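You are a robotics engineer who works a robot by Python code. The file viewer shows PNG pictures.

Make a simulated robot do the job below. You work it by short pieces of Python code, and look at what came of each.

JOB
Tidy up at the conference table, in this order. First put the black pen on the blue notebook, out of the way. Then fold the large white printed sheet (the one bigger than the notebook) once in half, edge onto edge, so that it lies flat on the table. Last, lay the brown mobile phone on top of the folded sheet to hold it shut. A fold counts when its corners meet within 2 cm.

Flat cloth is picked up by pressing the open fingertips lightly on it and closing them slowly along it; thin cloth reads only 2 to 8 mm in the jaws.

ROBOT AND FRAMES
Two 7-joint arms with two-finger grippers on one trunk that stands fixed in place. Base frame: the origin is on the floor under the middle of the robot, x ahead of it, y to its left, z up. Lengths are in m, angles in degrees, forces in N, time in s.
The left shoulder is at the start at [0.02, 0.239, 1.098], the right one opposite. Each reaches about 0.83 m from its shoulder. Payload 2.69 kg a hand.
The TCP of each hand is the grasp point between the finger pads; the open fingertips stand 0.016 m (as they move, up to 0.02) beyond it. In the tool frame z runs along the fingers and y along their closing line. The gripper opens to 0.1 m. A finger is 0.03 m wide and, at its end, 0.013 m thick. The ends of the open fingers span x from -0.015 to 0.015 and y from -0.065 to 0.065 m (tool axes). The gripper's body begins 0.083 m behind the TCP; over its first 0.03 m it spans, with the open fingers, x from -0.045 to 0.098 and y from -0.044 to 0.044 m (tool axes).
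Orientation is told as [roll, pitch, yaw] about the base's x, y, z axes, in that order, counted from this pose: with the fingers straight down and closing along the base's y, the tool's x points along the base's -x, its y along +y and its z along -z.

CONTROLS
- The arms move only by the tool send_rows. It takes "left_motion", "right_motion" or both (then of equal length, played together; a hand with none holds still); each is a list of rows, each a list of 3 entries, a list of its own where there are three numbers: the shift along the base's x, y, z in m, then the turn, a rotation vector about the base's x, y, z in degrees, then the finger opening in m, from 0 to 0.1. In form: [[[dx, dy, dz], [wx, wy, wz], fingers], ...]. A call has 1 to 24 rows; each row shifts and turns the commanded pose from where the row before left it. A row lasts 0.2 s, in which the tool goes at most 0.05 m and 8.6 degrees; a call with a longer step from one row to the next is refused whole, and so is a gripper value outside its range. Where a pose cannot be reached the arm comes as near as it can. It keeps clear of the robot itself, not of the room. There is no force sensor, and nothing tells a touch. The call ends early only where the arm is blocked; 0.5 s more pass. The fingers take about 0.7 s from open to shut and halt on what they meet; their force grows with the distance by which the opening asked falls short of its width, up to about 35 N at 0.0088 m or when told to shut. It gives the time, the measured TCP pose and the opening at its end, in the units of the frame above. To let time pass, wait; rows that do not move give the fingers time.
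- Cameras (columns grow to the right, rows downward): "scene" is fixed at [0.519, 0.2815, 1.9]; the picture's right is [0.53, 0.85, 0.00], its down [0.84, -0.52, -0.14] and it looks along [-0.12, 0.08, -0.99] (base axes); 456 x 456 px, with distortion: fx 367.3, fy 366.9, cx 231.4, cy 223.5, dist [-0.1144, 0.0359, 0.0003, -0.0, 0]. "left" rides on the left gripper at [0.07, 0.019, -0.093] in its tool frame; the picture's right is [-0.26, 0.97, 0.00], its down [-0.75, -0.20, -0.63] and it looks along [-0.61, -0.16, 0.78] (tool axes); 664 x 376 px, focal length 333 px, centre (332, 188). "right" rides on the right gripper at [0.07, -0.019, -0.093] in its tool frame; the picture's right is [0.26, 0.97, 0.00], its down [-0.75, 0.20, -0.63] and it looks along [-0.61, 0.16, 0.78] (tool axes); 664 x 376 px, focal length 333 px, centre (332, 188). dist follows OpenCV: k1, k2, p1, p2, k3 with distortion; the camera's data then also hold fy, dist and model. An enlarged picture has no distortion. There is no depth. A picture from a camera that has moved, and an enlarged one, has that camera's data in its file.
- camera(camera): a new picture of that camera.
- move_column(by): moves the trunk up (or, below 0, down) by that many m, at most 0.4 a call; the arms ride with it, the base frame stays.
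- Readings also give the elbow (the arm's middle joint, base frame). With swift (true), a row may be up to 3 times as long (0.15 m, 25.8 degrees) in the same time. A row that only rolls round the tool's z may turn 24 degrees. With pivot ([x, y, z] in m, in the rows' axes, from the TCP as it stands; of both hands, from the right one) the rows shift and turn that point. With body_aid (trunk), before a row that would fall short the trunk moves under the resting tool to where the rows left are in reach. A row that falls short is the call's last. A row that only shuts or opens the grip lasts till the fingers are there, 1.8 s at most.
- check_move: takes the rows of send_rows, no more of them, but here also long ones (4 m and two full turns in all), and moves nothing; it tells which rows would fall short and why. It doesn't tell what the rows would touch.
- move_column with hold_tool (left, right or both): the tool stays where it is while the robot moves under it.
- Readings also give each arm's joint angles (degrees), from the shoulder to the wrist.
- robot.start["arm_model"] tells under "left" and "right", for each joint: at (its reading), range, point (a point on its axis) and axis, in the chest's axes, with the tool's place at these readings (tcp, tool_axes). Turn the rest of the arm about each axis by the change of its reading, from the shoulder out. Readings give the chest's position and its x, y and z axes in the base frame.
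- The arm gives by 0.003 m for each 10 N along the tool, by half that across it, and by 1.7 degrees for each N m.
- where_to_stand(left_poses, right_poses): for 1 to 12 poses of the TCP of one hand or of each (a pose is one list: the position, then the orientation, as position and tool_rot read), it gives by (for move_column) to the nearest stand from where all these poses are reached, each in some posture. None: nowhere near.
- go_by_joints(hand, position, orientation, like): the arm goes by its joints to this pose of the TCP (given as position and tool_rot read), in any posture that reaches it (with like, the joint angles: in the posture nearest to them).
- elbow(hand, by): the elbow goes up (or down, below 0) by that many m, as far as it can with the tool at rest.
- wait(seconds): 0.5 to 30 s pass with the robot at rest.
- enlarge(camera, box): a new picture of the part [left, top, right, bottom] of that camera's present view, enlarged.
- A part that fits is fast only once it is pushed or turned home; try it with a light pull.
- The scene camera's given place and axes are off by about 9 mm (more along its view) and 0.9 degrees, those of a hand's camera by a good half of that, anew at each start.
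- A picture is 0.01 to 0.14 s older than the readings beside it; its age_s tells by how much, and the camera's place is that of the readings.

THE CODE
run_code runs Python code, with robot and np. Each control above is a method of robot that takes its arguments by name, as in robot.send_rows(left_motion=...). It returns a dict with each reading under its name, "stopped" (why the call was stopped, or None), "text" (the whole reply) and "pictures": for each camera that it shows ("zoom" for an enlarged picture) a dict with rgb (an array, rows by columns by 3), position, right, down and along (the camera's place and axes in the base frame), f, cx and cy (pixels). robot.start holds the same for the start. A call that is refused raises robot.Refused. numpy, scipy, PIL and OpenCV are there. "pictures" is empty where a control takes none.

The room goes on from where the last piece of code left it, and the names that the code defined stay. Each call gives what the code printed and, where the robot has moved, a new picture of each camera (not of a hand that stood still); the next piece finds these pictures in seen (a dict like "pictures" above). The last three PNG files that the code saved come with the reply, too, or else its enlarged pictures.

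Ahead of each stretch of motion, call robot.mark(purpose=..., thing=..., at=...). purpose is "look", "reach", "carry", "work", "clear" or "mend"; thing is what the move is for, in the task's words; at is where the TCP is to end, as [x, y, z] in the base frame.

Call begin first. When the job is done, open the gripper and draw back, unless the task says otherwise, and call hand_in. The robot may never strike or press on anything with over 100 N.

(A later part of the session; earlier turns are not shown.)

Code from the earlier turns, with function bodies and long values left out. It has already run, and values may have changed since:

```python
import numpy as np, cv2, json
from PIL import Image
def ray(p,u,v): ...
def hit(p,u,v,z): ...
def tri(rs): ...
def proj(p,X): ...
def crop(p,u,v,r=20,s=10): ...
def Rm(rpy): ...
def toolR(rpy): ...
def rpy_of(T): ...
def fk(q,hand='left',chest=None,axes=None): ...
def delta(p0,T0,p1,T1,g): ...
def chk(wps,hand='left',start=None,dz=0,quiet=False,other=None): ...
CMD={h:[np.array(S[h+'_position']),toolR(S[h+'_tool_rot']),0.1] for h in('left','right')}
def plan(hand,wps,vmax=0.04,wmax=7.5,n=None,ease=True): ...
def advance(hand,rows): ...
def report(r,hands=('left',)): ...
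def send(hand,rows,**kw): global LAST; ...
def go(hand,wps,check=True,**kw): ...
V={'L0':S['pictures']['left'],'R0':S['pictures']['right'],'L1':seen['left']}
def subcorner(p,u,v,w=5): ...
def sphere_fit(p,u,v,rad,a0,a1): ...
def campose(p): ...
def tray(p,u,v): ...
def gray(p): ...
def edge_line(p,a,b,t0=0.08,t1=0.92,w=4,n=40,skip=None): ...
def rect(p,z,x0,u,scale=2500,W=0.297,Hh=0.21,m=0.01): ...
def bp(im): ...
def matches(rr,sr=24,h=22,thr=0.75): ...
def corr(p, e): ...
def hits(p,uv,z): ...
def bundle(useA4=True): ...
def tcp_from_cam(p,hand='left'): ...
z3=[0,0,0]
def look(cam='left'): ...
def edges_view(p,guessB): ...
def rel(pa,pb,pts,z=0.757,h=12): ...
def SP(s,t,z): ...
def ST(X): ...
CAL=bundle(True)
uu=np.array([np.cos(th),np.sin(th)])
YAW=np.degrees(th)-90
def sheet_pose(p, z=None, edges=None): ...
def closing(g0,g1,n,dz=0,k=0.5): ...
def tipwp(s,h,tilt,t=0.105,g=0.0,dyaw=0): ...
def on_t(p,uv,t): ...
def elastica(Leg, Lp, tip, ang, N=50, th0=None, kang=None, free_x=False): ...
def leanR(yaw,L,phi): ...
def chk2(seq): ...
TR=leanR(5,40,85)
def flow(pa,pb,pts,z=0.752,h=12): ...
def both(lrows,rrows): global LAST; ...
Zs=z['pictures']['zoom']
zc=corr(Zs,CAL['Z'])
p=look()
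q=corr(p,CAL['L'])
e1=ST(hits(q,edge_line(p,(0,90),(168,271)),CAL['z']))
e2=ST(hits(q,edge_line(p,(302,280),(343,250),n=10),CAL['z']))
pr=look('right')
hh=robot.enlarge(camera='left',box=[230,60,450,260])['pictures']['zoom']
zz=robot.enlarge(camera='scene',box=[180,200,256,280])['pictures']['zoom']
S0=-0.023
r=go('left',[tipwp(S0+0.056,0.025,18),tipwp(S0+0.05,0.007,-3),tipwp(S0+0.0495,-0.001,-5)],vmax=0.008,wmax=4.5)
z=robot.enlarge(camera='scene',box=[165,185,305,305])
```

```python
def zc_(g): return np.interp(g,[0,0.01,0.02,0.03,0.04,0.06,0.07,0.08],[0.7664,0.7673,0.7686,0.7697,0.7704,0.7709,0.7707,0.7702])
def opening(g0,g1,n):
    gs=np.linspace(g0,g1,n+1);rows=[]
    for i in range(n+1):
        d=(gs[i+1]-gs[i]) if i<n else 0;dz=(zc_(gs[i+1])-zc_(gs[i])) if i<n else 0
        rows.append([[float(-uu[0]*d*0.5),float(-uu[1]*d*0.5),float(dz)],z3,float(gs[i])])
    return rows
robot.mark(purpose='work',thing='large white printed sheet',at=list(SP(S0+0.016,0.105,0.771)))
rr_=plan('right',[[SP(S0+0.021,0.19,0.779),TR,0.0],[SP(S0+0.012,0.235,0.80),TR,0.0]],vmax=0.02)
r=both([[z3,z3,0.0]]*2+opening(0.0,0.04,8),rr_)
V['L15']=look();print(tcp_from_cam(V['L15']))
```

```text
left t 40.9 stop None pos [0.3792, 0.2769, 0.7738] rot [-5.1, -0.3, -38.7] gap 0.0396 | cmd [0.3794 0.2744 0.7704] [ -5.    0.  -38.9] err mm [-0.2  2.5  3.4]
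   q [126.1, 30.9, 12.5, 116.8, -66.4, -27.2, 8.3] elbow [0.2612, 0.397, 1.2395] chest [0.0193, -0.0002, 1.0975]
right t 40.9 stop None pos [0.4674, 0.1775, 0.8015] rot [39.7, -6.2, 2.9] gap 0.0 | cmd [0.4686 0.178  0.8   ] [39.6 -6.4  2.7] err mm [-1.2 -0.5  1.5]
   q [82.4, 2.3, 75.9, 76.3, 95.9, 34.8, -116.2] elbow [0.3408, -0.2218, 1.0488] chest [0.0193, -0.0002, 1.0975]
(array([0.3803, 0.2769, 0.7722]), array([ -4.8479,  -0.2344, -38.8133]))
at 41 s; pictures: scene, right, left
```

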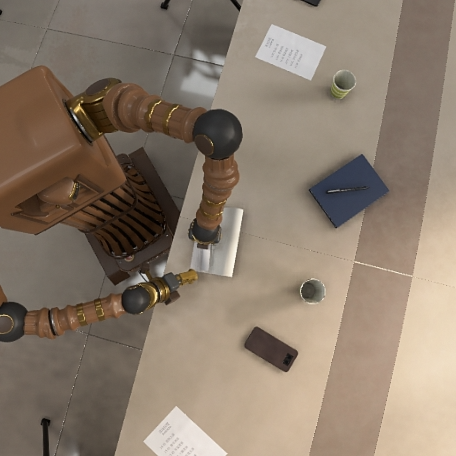

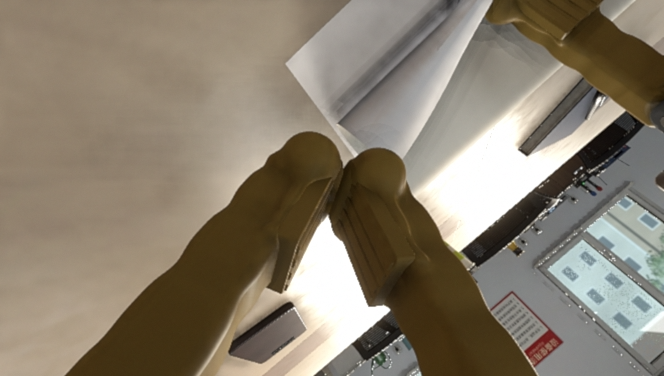

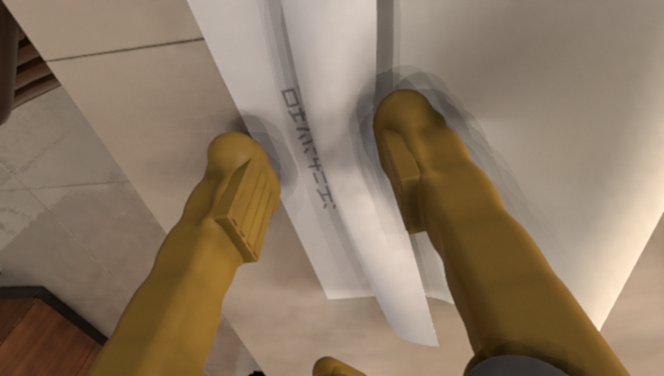

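```python
hh=robot.enlarge(camera='left',box=[250,40,500,360])['pictures']['zoom'];Image.fromarray(hh['rgb'][:,150:520]).resize((925,940),Image.BICUBIC).save('d.png')
hr=robot.enlarge(camera='right',box=[270,0,600,190])['pictures']['zoom'];Image.fromarray(hr['rgb']).resize((1328,752),Image.BICUBIC).save('r.png')
zz=robot.enlarge(camera='scene',box=[180,200,256,280])['pictures']['zoom'];Image.fromarray(zz['rgb']).resize((912,912),Image.BICUBIC).save('c.png')
```

```text
at 41 s; pictures: d.png, r.png, c.png
```

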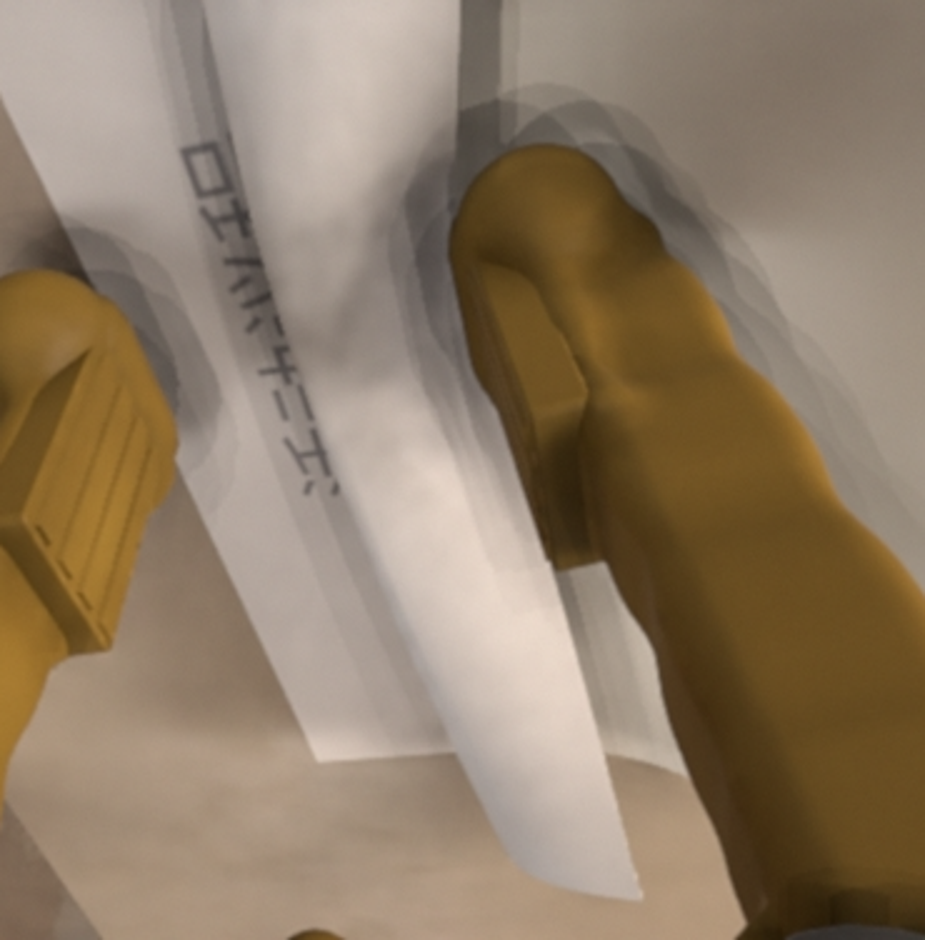

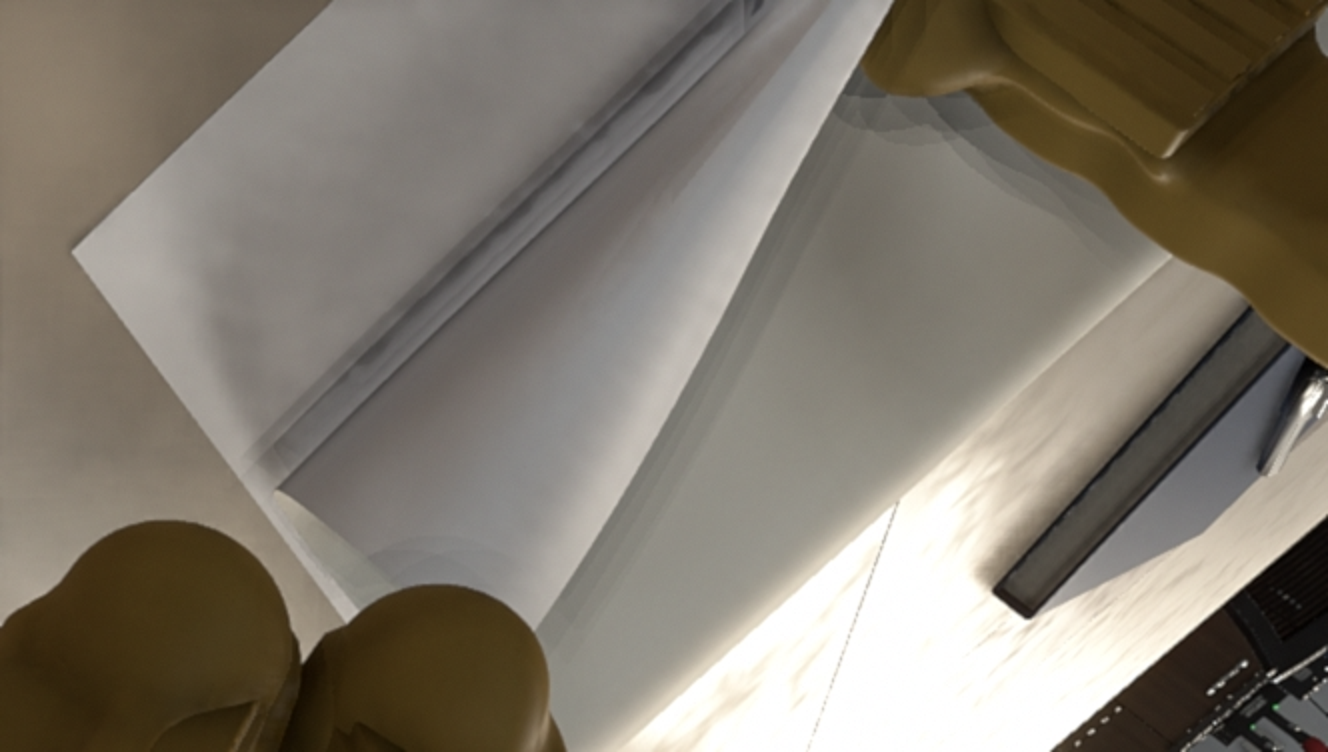

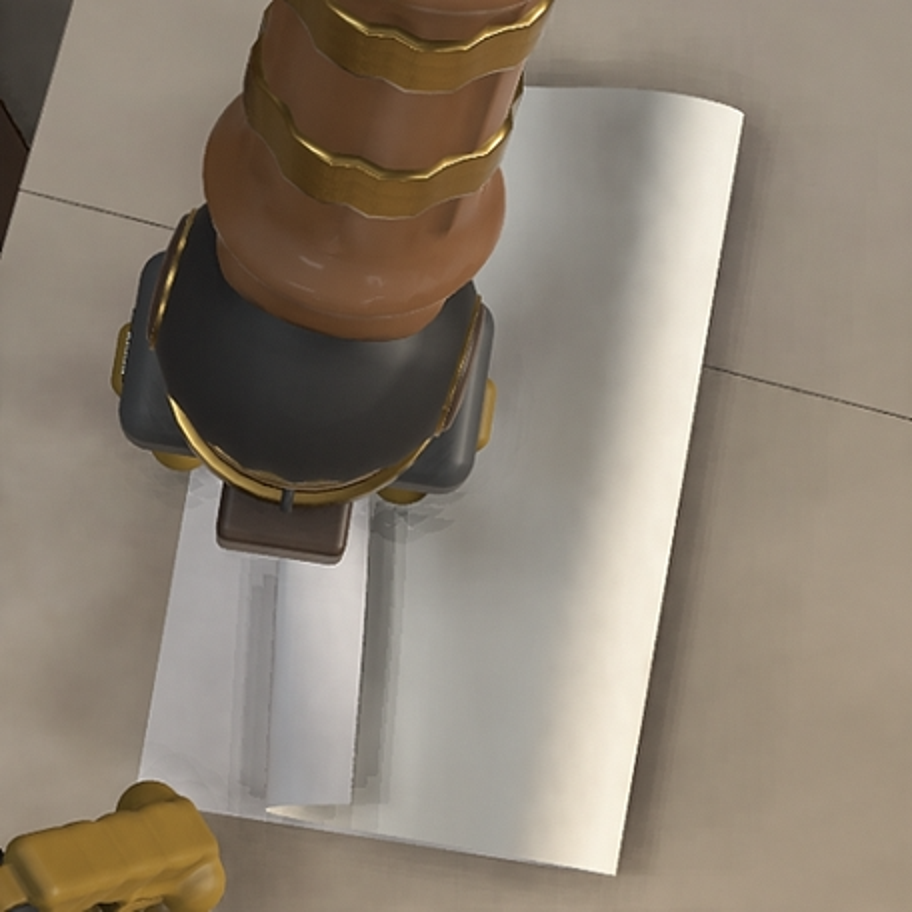

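```python
def tipc(g):  # centre of the outer (+y) fingertip's rounding in the tool frame
    return np.array([0,g/2+0.0055,np.interp(g,[0,0.01,0.02,0.03,0.04,0.06,0.07,0.08,0.1],[0.0117,0.0127,0.0137,0.0143,0.0145,0.0141,0.0136,0.0128,0.0105])])
C0=CMD['left'][0]+CMD['left'][1]@tipc(0.04);print(C0)
def rollwp(tilt,g,dz=0):
    T=toolR([tilt,0,YAW]);rot=(-5-tilt)-(g-0.04)/0.0028   # finger's own turn, degrees
    c=C0+np.r_[uu*0.0055*np.radians(rot),dz];return [c-T@tipc(g),[tilt,0,YAW],g]
robot.mark(purpose='mend',thing='large white printed sheet',at=list(rollwp(-42,0.04)[0]))
r=go('left',[rollwp(t,0.04) for t in (-12,-19,-26,-34,-42)],vmax=0.01,wmax=4)
V['L16']=look();print(tcp_from_cam(V['L16']))
pr=look('right');Image.fromarray(pr['rgb']).save('r.png')
```

```text
[0.3946 0.2932 0.7538]
left t 43.4 stop None pos [0.3926, 0.2908, 0.7847] rot [-42.0, -0.5, -38.7] gap 0.0383 | cmd [0.391  0.2888 0.7816] [-42.    0.  -38.9] err mm [1.6 2.  3.1]
   q [104.3, 50.3, 37.5, 86.2, -30.2, -67.6, -37.4] elbow [0.2393, 0.4747, 1.1306] chest [0.0191, -0.0001, 1.0975]
(array([0.3919, 0.291 , 0.7849]), array([-41.9665,  -0.5434, -38.6805]))
at 43 s; pictures: scene, left, r.png
```

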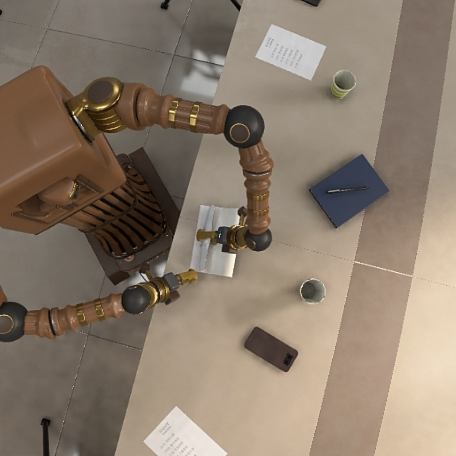

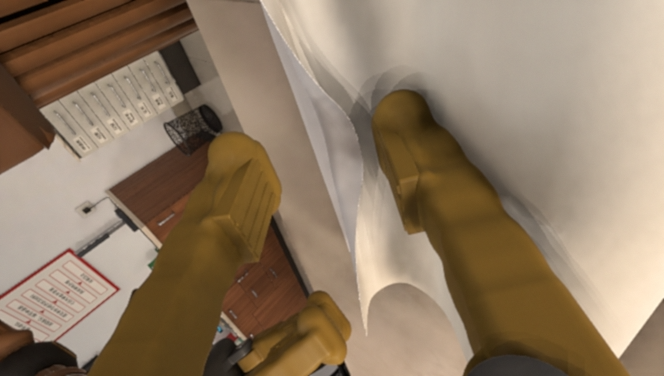

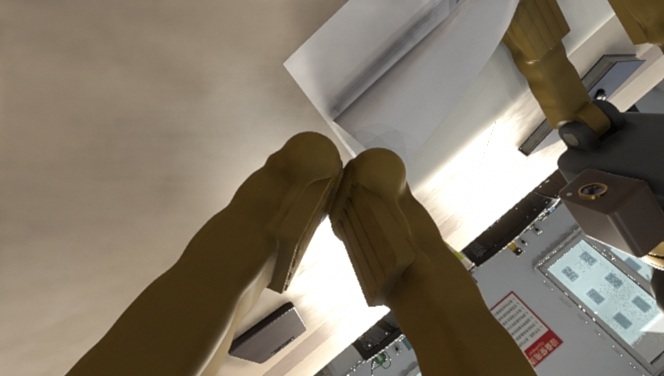

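```python
hh=robot.enlarge(camera='left',box=[220,0,500,376])['pictures']['zoom'];Image.fromarray(hh['rgb'][:,130:540]).resize((1025,940),Image.BICUBIC).save('d.png')
hr=robot.enlarge(camera='right',box=[270,0,600,190])['pictures']['zoom'];Image.fromarray(hr['rgb']).resize((1328,752),Image.BICUBIC).save('r.png')
zz=robot.enlarge(camera='scene',box=[180,200,256,280])['pictures']['zoom'];Image.fromarray(zz['rgb']).resize((912,912),Image.BICUBIC).save('c.png')
```

```text
at 43 s; pictures: d.png, r.png, c.png
```

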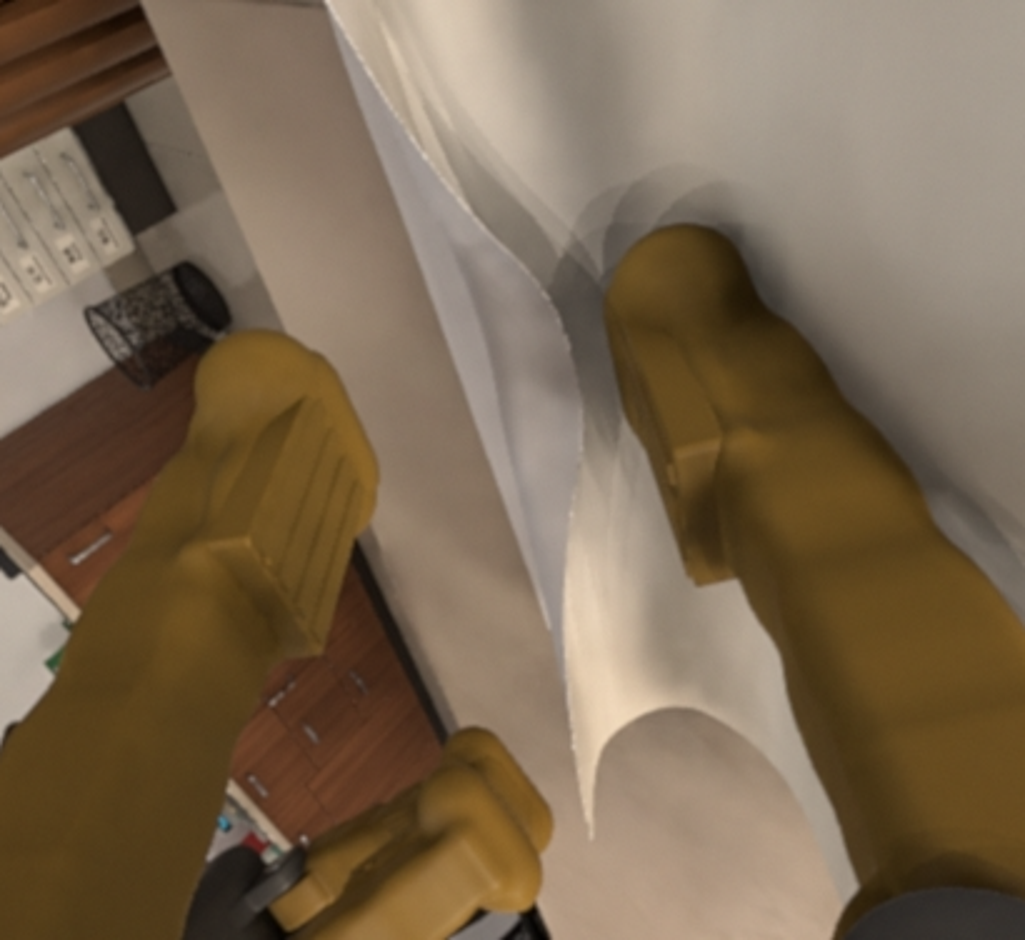

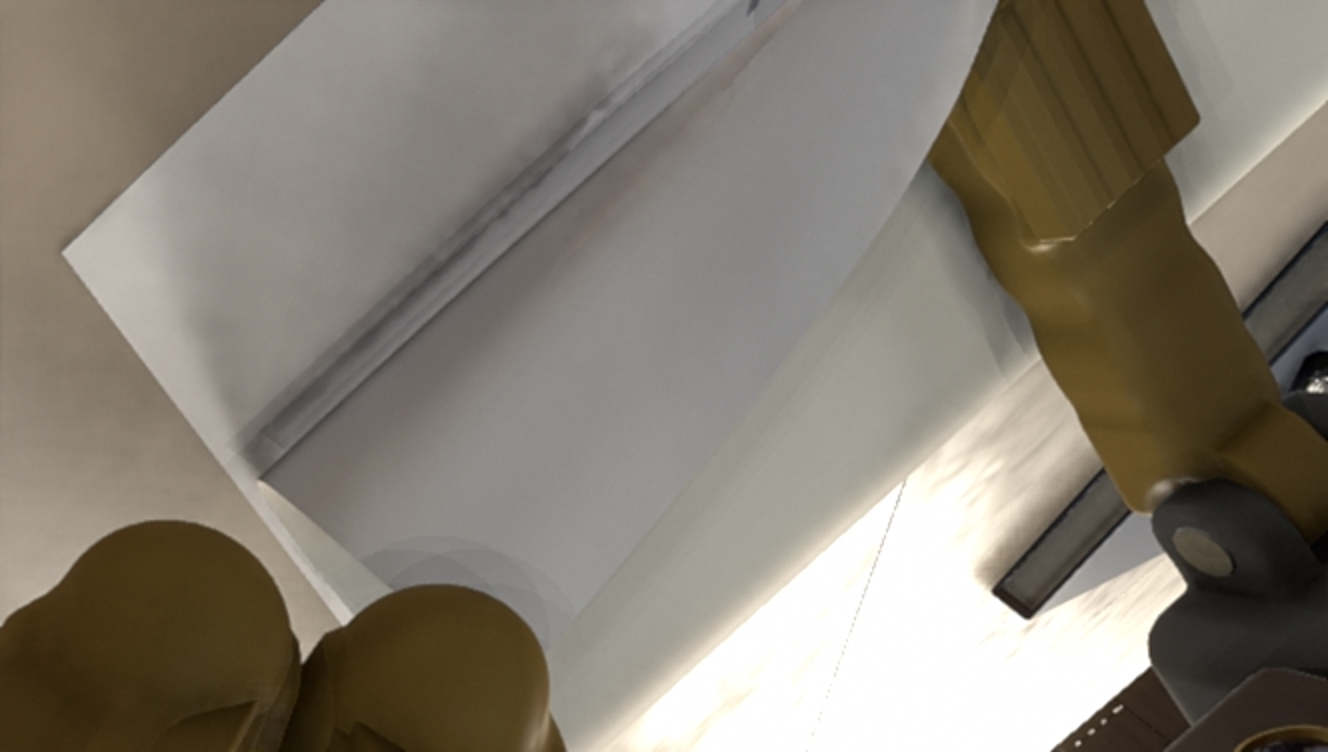

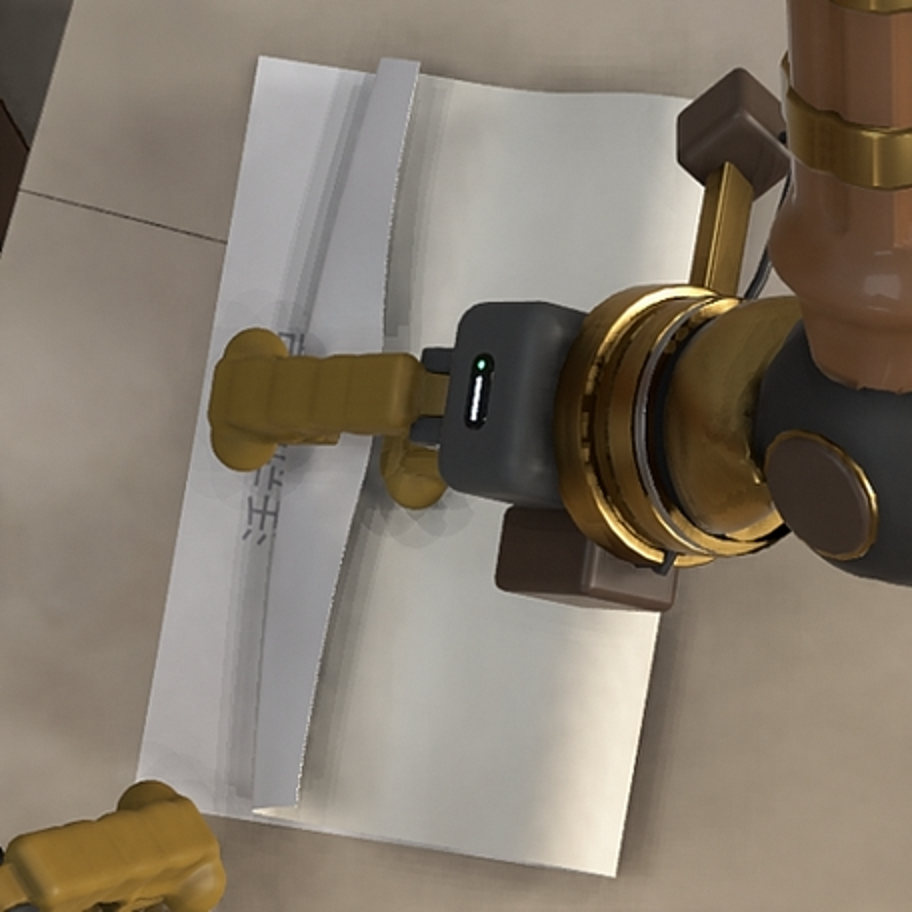

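```python
ql=corr(hh,CAL['L']);qs=corr(zz,CAL['Z'])
def rel3(X): return np.r_[ST(X)-[S0,0],X[2]-CAL['z']]
X,e=tri([ray(ql,130+590/2.5,838/2.5),ray(qs,297/2,803/2)]);print('C',rel3(X),e)
for uv in [(260,56),(137,782)]: print('bottom',rel3(hits(qs,[(uv[0]/2,uv[1]/2)],CAL['z'])[0]))
print('B',rel3(hits(qs,[(420/2,61/2)],X[2])[0]),'fold C-side',rel3(hits(qs,[(617/2,877/2)],CAL['z']+0.015)[0]))
# lip edge: curve in the left picture against the curve in the scene picture
cl=np.array([(330,10),(375,85),(425,155),(480,222),(530,272),(560,320),(577,380),(580,450),(568,540),(563,630),(572,730),(590,838)],float)
cs=np.array([(420,61),(405,150),(392,230),(385,320),(378,400),(368,470),(350,530),(335,590),(318,680),(305,750),(297,803)],float)
csd=np.c_[np.interp(np.arange(61,803),cs[:,1],cs[:,0]),np.arange(61,803)]
for u_,v_ in cl:
    rl=ray(ql,130+u_/2.5,v_/2.5);best=min((tri([rl,ray(qs,a_/2,b_/2)]) for a_,b_ in csd[::3]),key=lambda t:t[1][0]);print(rel3(best[0]),round(best[1][0],4))
print('loop profile C side',[on_t(ql,(130+a_/2.5,b_/2.5),0.21)-[S0,0] for a_,b_ in [(600,760),(630,720),(680,705),(740,735),(800,810),(840,910)]])
```

```text
C [0.052  0.2066 0.0388] [np.float64(0.00016730955679173572), np.float64(0.00016730955679169473)]
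bottom [0.006  0.0032 0.    ]
bottom [0.0051 0.2073 0.    ]
B [0.0531 0.005  0.0388] fold C-side [0.1384 0.2132 0.015 ]
[0.0523 0.048  0.0304] 0.0001
[0.0526 0.0559 0.0284] 0.0001
[0.0531 0.0646 0.0254] 0.0001
[0.0536 0.0753 0.0207] 0.0001
[0.0541 0.0848 0.0155] 0.0001
[0.0544 0.0942 0.0125] 0.0001
[0.0548 0.1044 0.0125] 0.0
[0.055  0.1154 0.0158] 0.0
[0.0535 0.1302 0.0221] 0.0001
[0.0523 0.148  0.0279] 0.0
[0.0519 0.1726 0.0333] 0.0001
[0.052  0.2064 0.0388] 0.0002
loop profile C side [array([0.0416, 0.022 ]), array([0.0415, 0.0098]), array([0.0493, 0.0001]), array([ 0.0648, -0.0003]), array([0.0835, 0.0083]), array([0.0982, 0.0218])]
at 43 s; pictures: none, as the robot has not moved
```

```python
def rwp(s,t,h,T=None): return [SP(S0+s,t,0.768+h),TR if T is None else T,0.0]
wps=[rwp(0.05,0.245,0.036),rwp(0.082,0.222,0.03),rwp(0.082,0.188,0.023)]
wps2=[rwp(0.06,0.18,0.02),rwp(0.043,0.178,0.014),rwp(0.032,0.178,0.005),rwp(0.03,0.178,-0.002)]
print(chk2([{'right':w} for w in wps+wps2]))
```

```text
every row is in reach
at 43 s; pictures: scene
```

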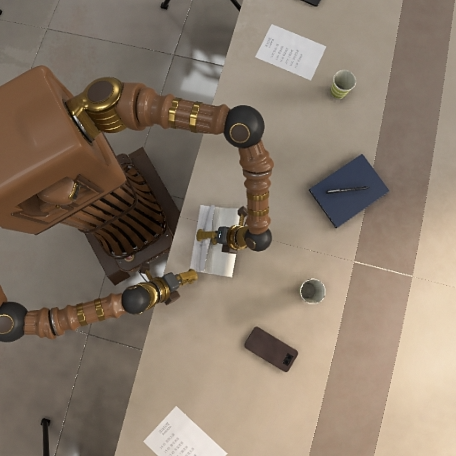

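```python
robot.mark(purpose='mend',thing='large white printed sheet',at=list(rwp(0.03,0.178,0)[0]))
wps=[rwp(0.05,0.245,0.036),rwp(0.084,0.222,0.032),rwp(0.083,0.19,0.027),rwp(0.062,0.181,0.022),rwp(0.044,0.178,0.014)]
r=go('right',wps,vmax=0.013)
pl=look('left');Image.fromarray(pl['rgb']).save('l.png')
zz=robot.enlarge(camera='scene',box=[180,200,256,280])['pictures']['zoom'];Image.fromarray(zz['rgb']).resize((684,684),Image.BICUBIC).save('c.png')
```

```text
right t 46.7 stop None pos [0.4408, 0.2394, 0.783] rot [39.7, -6.3, 2.9] gap 0.0 | cmd [0.4444 0.2387 0.782 ] [39.6 -6.4  2.7] err mm [-3.6  0.7  1. ]
   q [80.4, -8.2, 73.7, 68.4, 93.3, 32.8, -111.5] elbow [0.3295, -0.1654, 1.039] chest [0.0191, -0.0001, 1.0975]
at 47 s; pictures: scene, right, l.png, c.png
```

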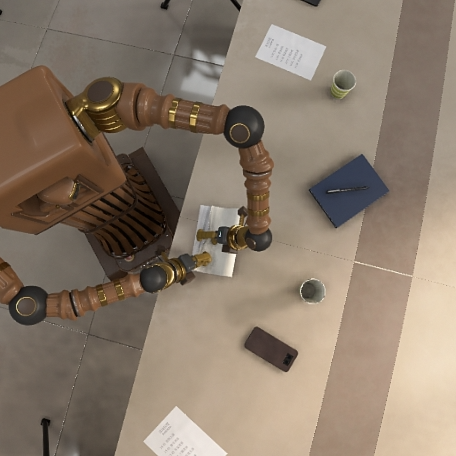

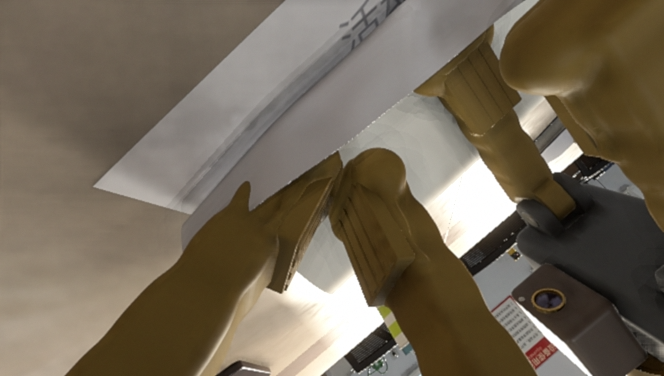

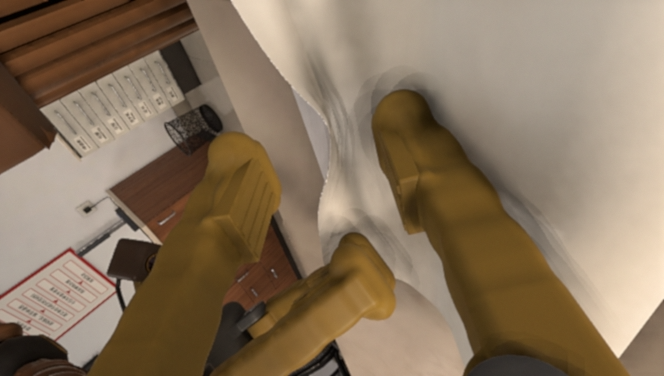

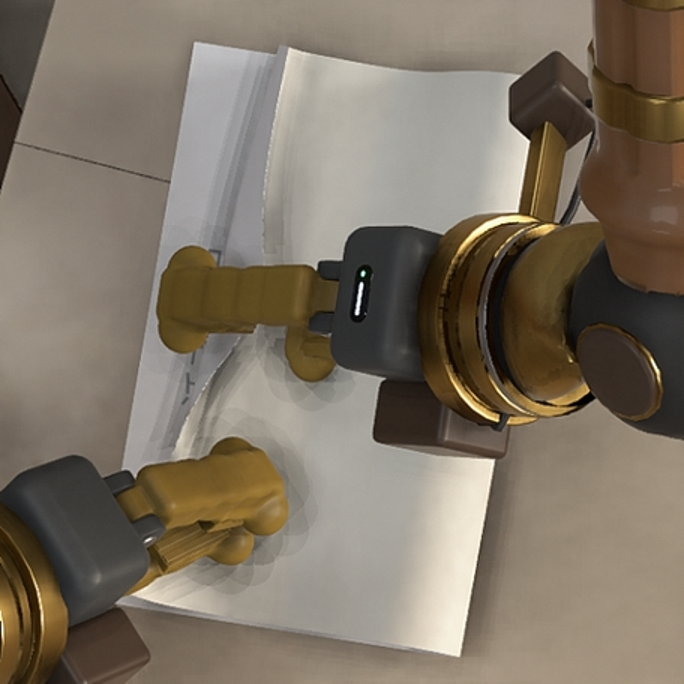

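```python
r=go('right',[rwp(0.034,0.176,0.005),rwp(0.032,0.176,-0.0025)],vmax=0.006)
pl=look('left');Image.fromarray(pl['rgb']).save('l.png')
zz=robot.enlarge(camera='scene',box=[180,200,256,280])['pictures']['zoom'];Image.fromarray(zz['rgb']).resize((684,684),Image.BICUBIC).save('c.png')
```

```text
right t 48.0 stop None pos [0.4338, 0.2311, 0.7706] rot [39.9, -6.4, 2.9] gap 0.0 | cmd [0.4353 0.2306 0.7655] [39.6 -6.4  2.7] err mm [-1.5  0.5  5.1]
   q [80.6, -7.2, 70.5, 71.0, 92.2, 29.6, -108.9] elbow [0.3335, -0.1705, 1.0374] chest [0.0186, -0.0011, 1.0991]
at 48 s; pictures: scene, right, l.png, c.png
```

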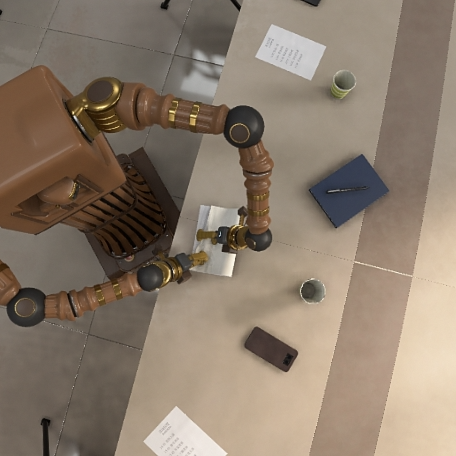

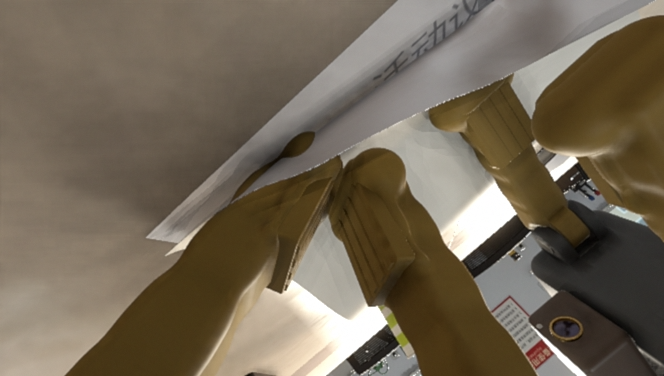

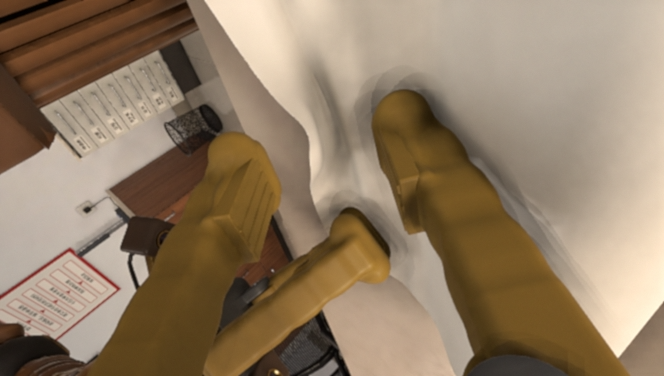

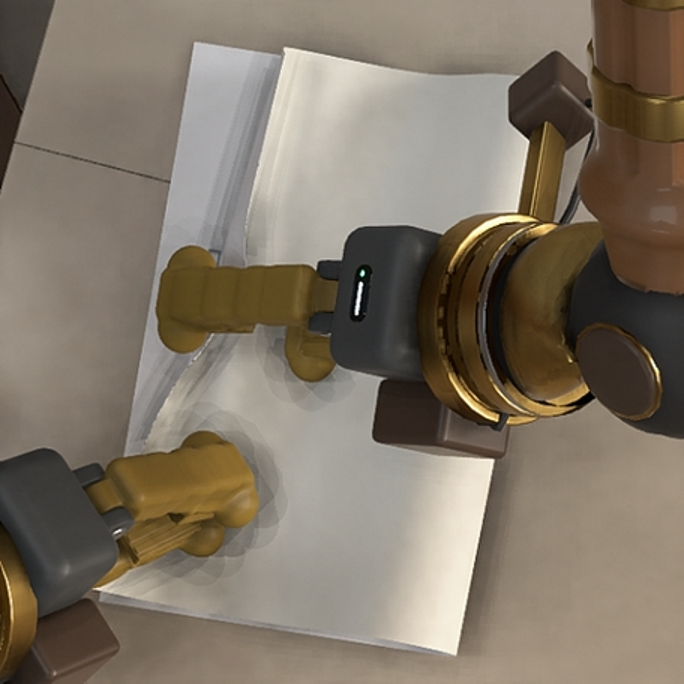

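```python
Y2=YAW-90
def lwp(s,t,z,g,rpy=None): return [SP(S0+s,t,z),[0,0,Y2] if rpy is None else rpy,g]
print(chk2([{'left':w} for w in [lwp(0.075,0.10,0.83,0.05,[-30,0,YAW-12]),lwp(0.122,0.105,0.825,0.09),lwp(0.135,0.105,0.77,0.09),lwp(0.14,0.05,0.77,0.06),lwp(0.14,0.16,0.77,0.06),lwp(0.06,0.065,0.772,0.06),lwp(0.02,0.065,0.77,0.06)]]))
robot.mark(purpose='work',thing='large white printed sheet',at=list(SP(S0+0.137,0.105,0.769)))
r=both(plan('left',[lwp(0.062,0.103,0.812,0.042,[-38,0,YAW]),lwp(0.09,0.10,0.835,0.06,[-20,0,YAW-35]),lwp(0.122,0.105,0.825,0.09)],vmax=0.025),[[[0,0,0.0008],z3,0.0]])
zz=robot.enlarge(camera='scene',box=[180,195,266,285])['pictures']['zoom'];Image.fromarray(zz['rgb']).resize((684,684),Image.BICUBIC).save('c.png')
pr=look('right');Image.fromarray(pr['rgb']).save('r.png')
```

```text
every row is in reach
left t 51.7 stop None pos [0.4363, 0.347, 0.8254] rot [-0.1, -0.2, -129.0] gap 0.0897 | cmd [0.4366 0.3452 0.825 ] [   0.     0.  -128.9] err mm [-0.3  1.8  0.4]
   q [121.5, 54.8, 35.9, 106.5, -79.6, -58.8, -88.6] elbow [0.2025, 0.4932, 1.1814] chest [0.0193, -0.0016, 1.1002]
right t 51.7 stop None pos [0.4338, 0.2312, 0.7706] rot [39.8, -6.2, 3.0] gap 0.0 | cmd [0.4353 0.2306 0.7663] [39.6 -6.4  2.7] err mm [-1.5  0.6  4.3]
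   q [80.5, -7.2, 70.5, 70.8, 92.3, 29.7, -109.0] elbow [0.3295, -0.1701, 1.0367] chest [0.0193, -0.0016, 1.1002]
at 52 s; pictures: scene, left, c.png, r.png
```

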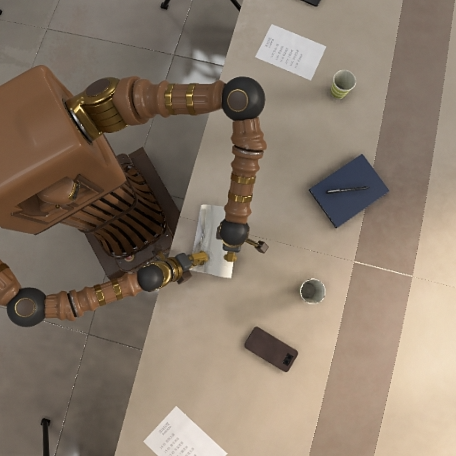

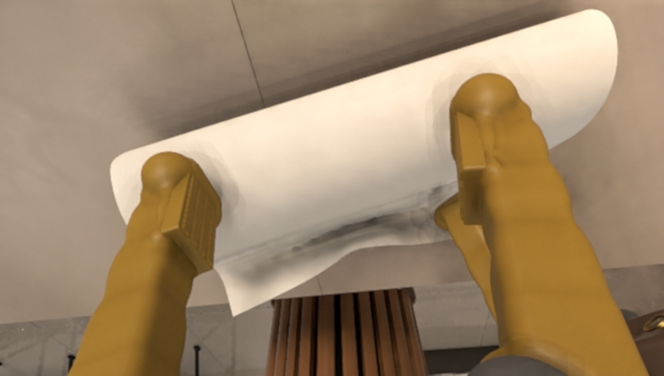

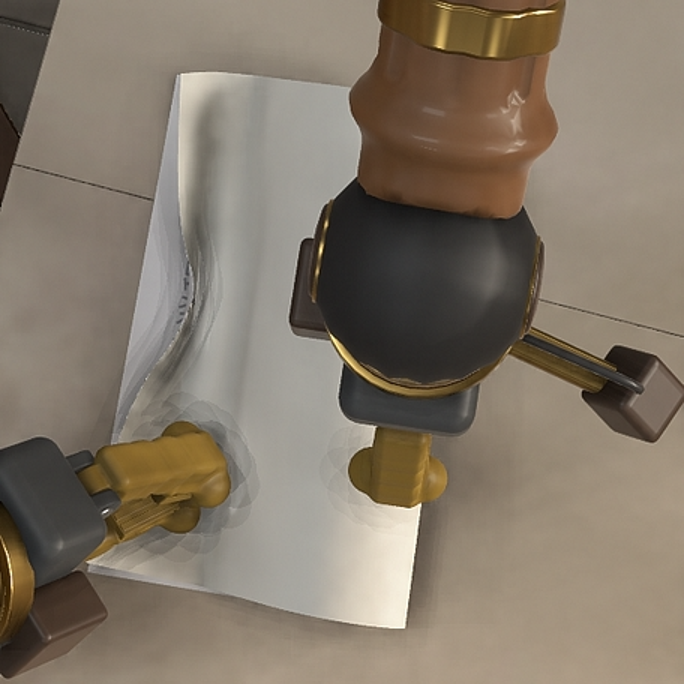

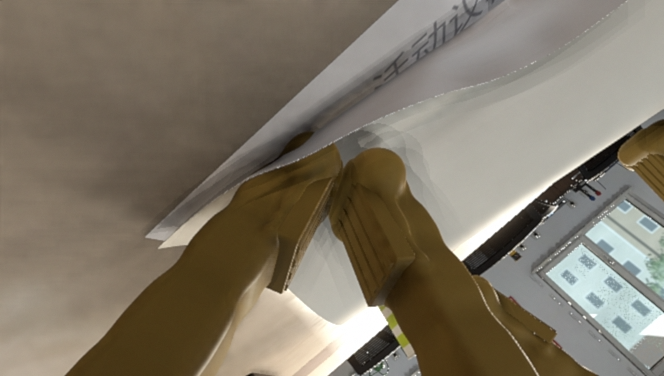

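```python
p=look();V['L17']=p;ql=corr(p,CAL['L']);qs=corr(zz,CAL['Z'])
X,e=tri([ray(ql,233,316),ray(qs,180/1.5,73/1.5)]);print('B',rel3(X),e)
print('C-side profile',[ (on_t(ql,uv,0.211)-[S0,0]).round(3) for uv in [(570,14),(595,9),(612,25),(618,60),(606,105),(575,135),(548,148)]])
print('B-side profile',[ (on_t(ql,uv,0.002)-[S0,0]).round(3) for uv in [(135,149),(115,157),(110,172),(114,198),(126,228),(215,267),(224,285),(233,316)]])
print('bottom near edge',[rel3(hits(qs,[(a_/1.5,b_/1.5)],CAL['z'])[0]).round(4) for a_,b_ in [(170,112),(153,198),(120,395),(87,568)]])
print('outer fold',[rel3(hits(qs,[(a_/1.5,b_/1.5)],CAL['z']+0.022)[0]).round(4) for a_,b_ in [(422,510),(406,628)]])
```

```text
B [0.0132 0.011  0.0472] [np.float64(0.0005537240285030203), np.float64(0.0005537240285030589)]
C-side profile [array([0.138, 0.014]), array([0.143, 0.028]), array([0.14 , 0.039]), array([0.13 , 0.046]), array([0.113, 0.046]), array([0.092, 0.033]), array([0.073, 0.015])]
B-side profile [array([0.127, 0.014]), array([0.132, 0.028]), array([0.129, 0.037]), array([0.12 , 0.045]), array([0.106, 0.052]), array([0.034, 0.022]), array([0.018, 0.026]), array([-0.002,  0.038])]
bottom near edge [array([0.0071, 0.019 , 0.    ]), array([0.0059, 0.056 , 0.    ]), array([0.0057, 0.1393, 0.    ]), array([0.0038, 0.2112, 0.    ])]
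outer fold [array([0.1358, 0.1683, 0.022 ]), array([0.1364, 0.2157, 0.022 ])]
at 52 s; pictures: none, as the robot has not moved
```

```python
r=go('left',[lwp(0.123,0.105,0.813,0.09),lwp(0.131,0.105,0.797,0.09),lwp(0.136,0.105,0.783,0.09),lwp(0.138,0.105,0.7675,0.09)],vmax=0.009)
def views(box=[180,195,266,285],right=True):
    global zz,pr
    zz=robot.enlarge(camera='scene',box=box)['pictures']['zoom'];Image.fromarray(zz['rgb']).resize((684,684),Image.BICUBIC).save('c.png')
    if right: pr=look('right');Image.fromarray(pr['rgb']).save('r.png')
views()
```

```text
left t 53.7 stop None pos [0.4476, 0.3572, 0.7689] rot [0.0, -0.3, -128.9] gap 0.0897 | cmd [0.4467 0.3577 0.7675] [   0.     0.  -128.9] err mm [ 0.9 -0.5  1.4]
   q [112.8, 52.4, 35.5, 100.1, -80.9, -52.0, -90.9] elbow [0.2236, 0.4845, 1.1562] chest [0.0183, -0.0008, 1.0968]
at 54 s; pictures: scene, left, c.png, r.png
```

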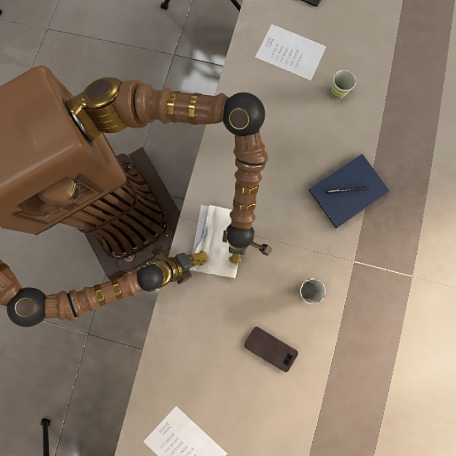

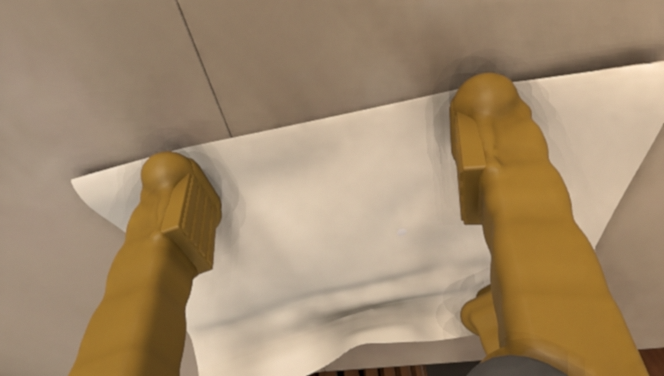

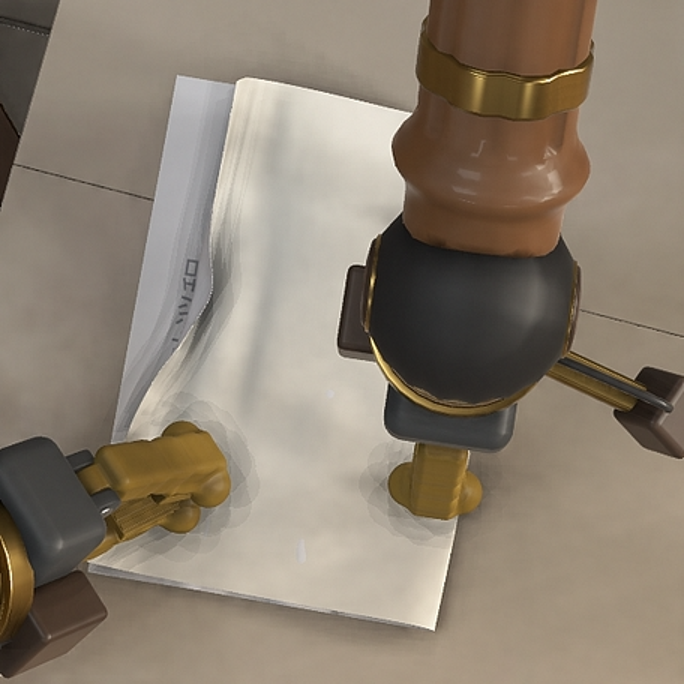

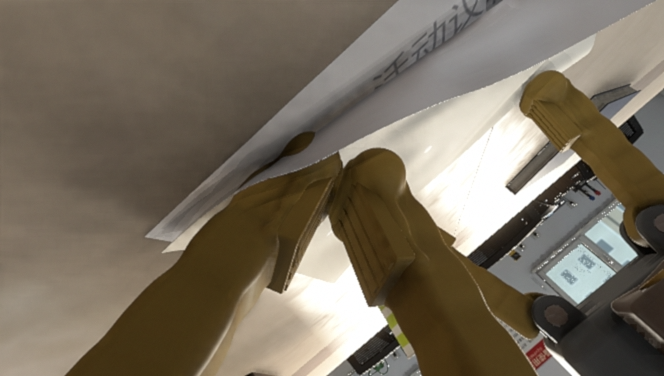

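```python
p=look();V['L18']=p;ql=corr(p,CAL['L']);qs=corr(zz,CAL['Z'])
print(tcp_from_cam(p))
for h in (0.001,0.004):
    print(h,[rel3(x).round(4) for x in hits(ql,[(72,180),(130,162),(231,136),(340,114),(445,91),(530,79),(660,62)],CAL['z']+h)])
print('scene C-side end',rel3(hits(qs,[(436/1.5,630/1.5)],CAL['z']+0.003)[0]))
print('B',rel3(hits(qs,[(237/1.5,80/1.5)],CAL['z']+0.035)[0]),'A',rel3(hits(qs,[(176/1.5,75/1.5)],CAL['z'])[0]))
hh=robot.enlarge(camera='left',box=[40,110,260,250])['pictures']['zoom']
```

```text
(array([0.4471, 0.3593, 0.7691]), array([   0.1183,   -0.2715, -129.0811]))
0.001 [array([0.1546, 0.0045, 0.001 ]), array([0.1562, 0.0323, 0.001 ]), array([0.1567, 0.0747, 0.001 ]), array([0.155, 0.115, 0.001]), array([0.1541, 0.1506, 0.001 ]), array([0.1512, 0.1775, 0.001 ]), array([0.1464, 0.2166, 0.001 ])]
0.004 [array([0.1561, 0.0079, 0.004 ]), array([0.1577, 0.0349, 0.004 ]), array([0.1582, 0.0761, 0.004 ]), array([0.1565, 0.1153, 0.004 ]), array([0.1557, 0.1499, 0.004 ]), array([0.1528, 0.176 , 0.004 ]), array([0.1482, 0.214 , 0.004 ])]
scene C-side end [0.1488 0.2148 0.003 ]
B [0.0356 0.0077 0.035 ] A [0.007  0.0031 0.    ]
at 54 s; pictures: 243_zoom.png
```

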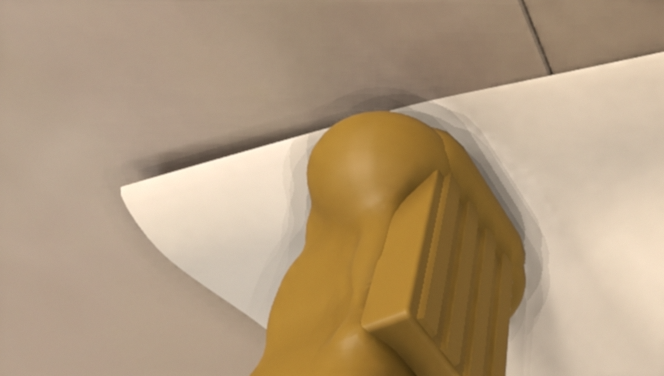

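```python
robot.mark(purpose='work',thing='large white printed sheet',at=list(SP(S0+0.147,0.139,0.768)))
r=go('left',[lwp(0.139,0.107,0.781,0.09),lwp(0.143,0.128,0.788,0.09),lwp(0.145,0.139,0.779,0.09),lwp(0.146,0.139,0.766,0.09)],vmax=0.011)
robot.mark(purpose='work',thing='large white printed sheet',at=list(SP(S0+0.149,0.073,0.768)))
r=go('left',[lwp(0.146,0.137,0.78,0.09),lwp(0.147,0.105,0.789,0.09),lwp(0.148,0.075,0.78,0.09),lwp(0.149,0.074,0.766,0.09)],vmax=0.014)
views()
```

```text
left t 55.6 stop None pos [0.4782, 0.3422, 0.7687] rot [0.0, -0.4, -128.9] gap 0.0897 | cmd [0.4782 0.3425 0.766 ] [   0.     0.  -128.9] err mm [ 0.  -0.3  2.7]
   q [109.8, 46.6, 37.7, 93.2, -75.7, -52.0, -93.5] elbow [0.2478, 0.4607, 1.1564] chest [0.0182, -0.0009, 1.0969]
left t 57.6 stop None pos [0.4277, 0.3871, 0.7689] rot [-0.1, -0.3, -129.0] gap 0.0897 | cmd [0.4295 0.3857 0.766 ] [   0.     0.  -128.9] err mm [-1.8  1.4  2.9]
   q [115.8, 57.4, 32.4, 101.9, -82.3, -52.4, -93.9] elbow [0.2014, 0.5033, 1.1552] chest [0.0178, -0.0002, 1.0967]
at 58 s; pictures: scene, left, c.png, r.png
```

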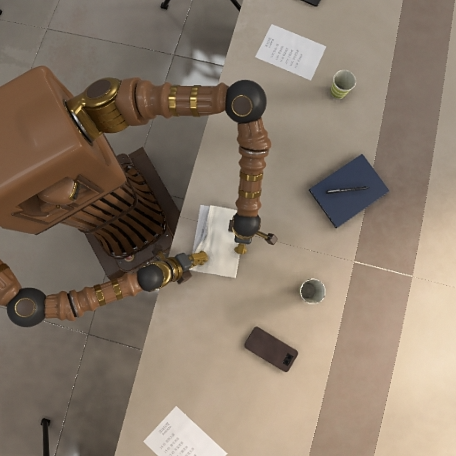

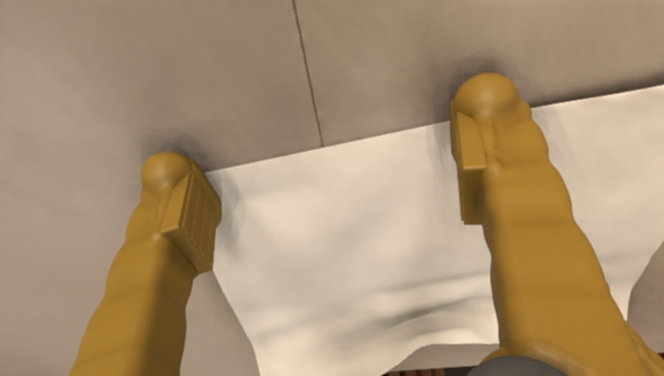

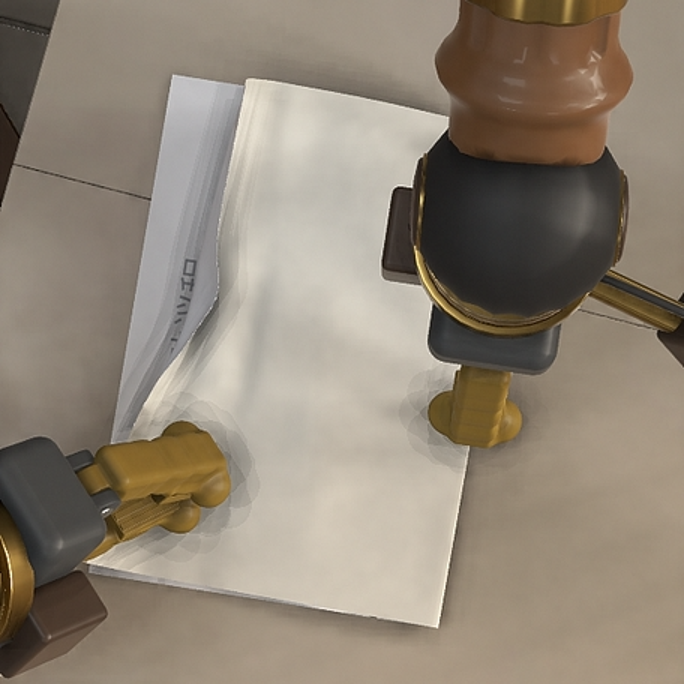

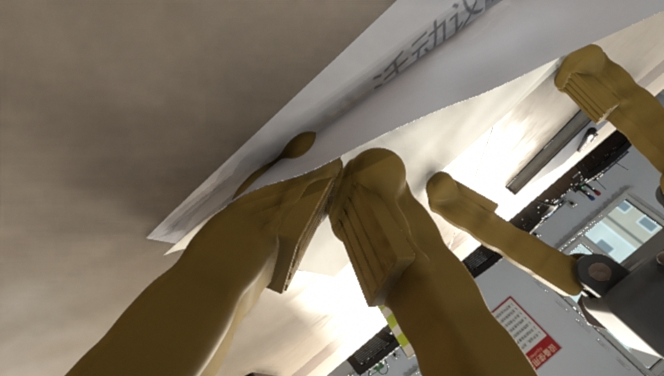

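```python
robot.mark(purpose='work',thing='large white printed sheet',at=list(SP(S0+0.02,0.075,0.769)))
G=0.05;ZC=0.7712
r=go('left',[lwp(0.145,0.074,0.783,0.088),lwp(0.11,0.075,0.792,0.065),lwp(0.072,0.075,ZC+0.012,G),lwp(0.046,0.075,ZC+0.007,G),lwp(0.03,0.075,ZC+0.003,G),lwp(0.022,0.075,ZC-0.0025,G)],vmax=0.011)
views()
```

```text
left t 61.0 stop None pos [0.3541, 0.2881, 0.7704] rot [0.0, 0.1, -128.9] gap 0.0503 | cmd [0.3504 0.2863 0.7687] [   0.     0.  -128.9] err mm [3.7 1.8 1.7]
   q [117.5, 52.9, 31.3, 124.9, -98.3, -51.1, -62.3] elbow [0.2151, 0.4881, 1.1696] chest [0.0178, -0.0001, 1.0971]
at 61 s; pictures: scene, left, c.png, r.png
```

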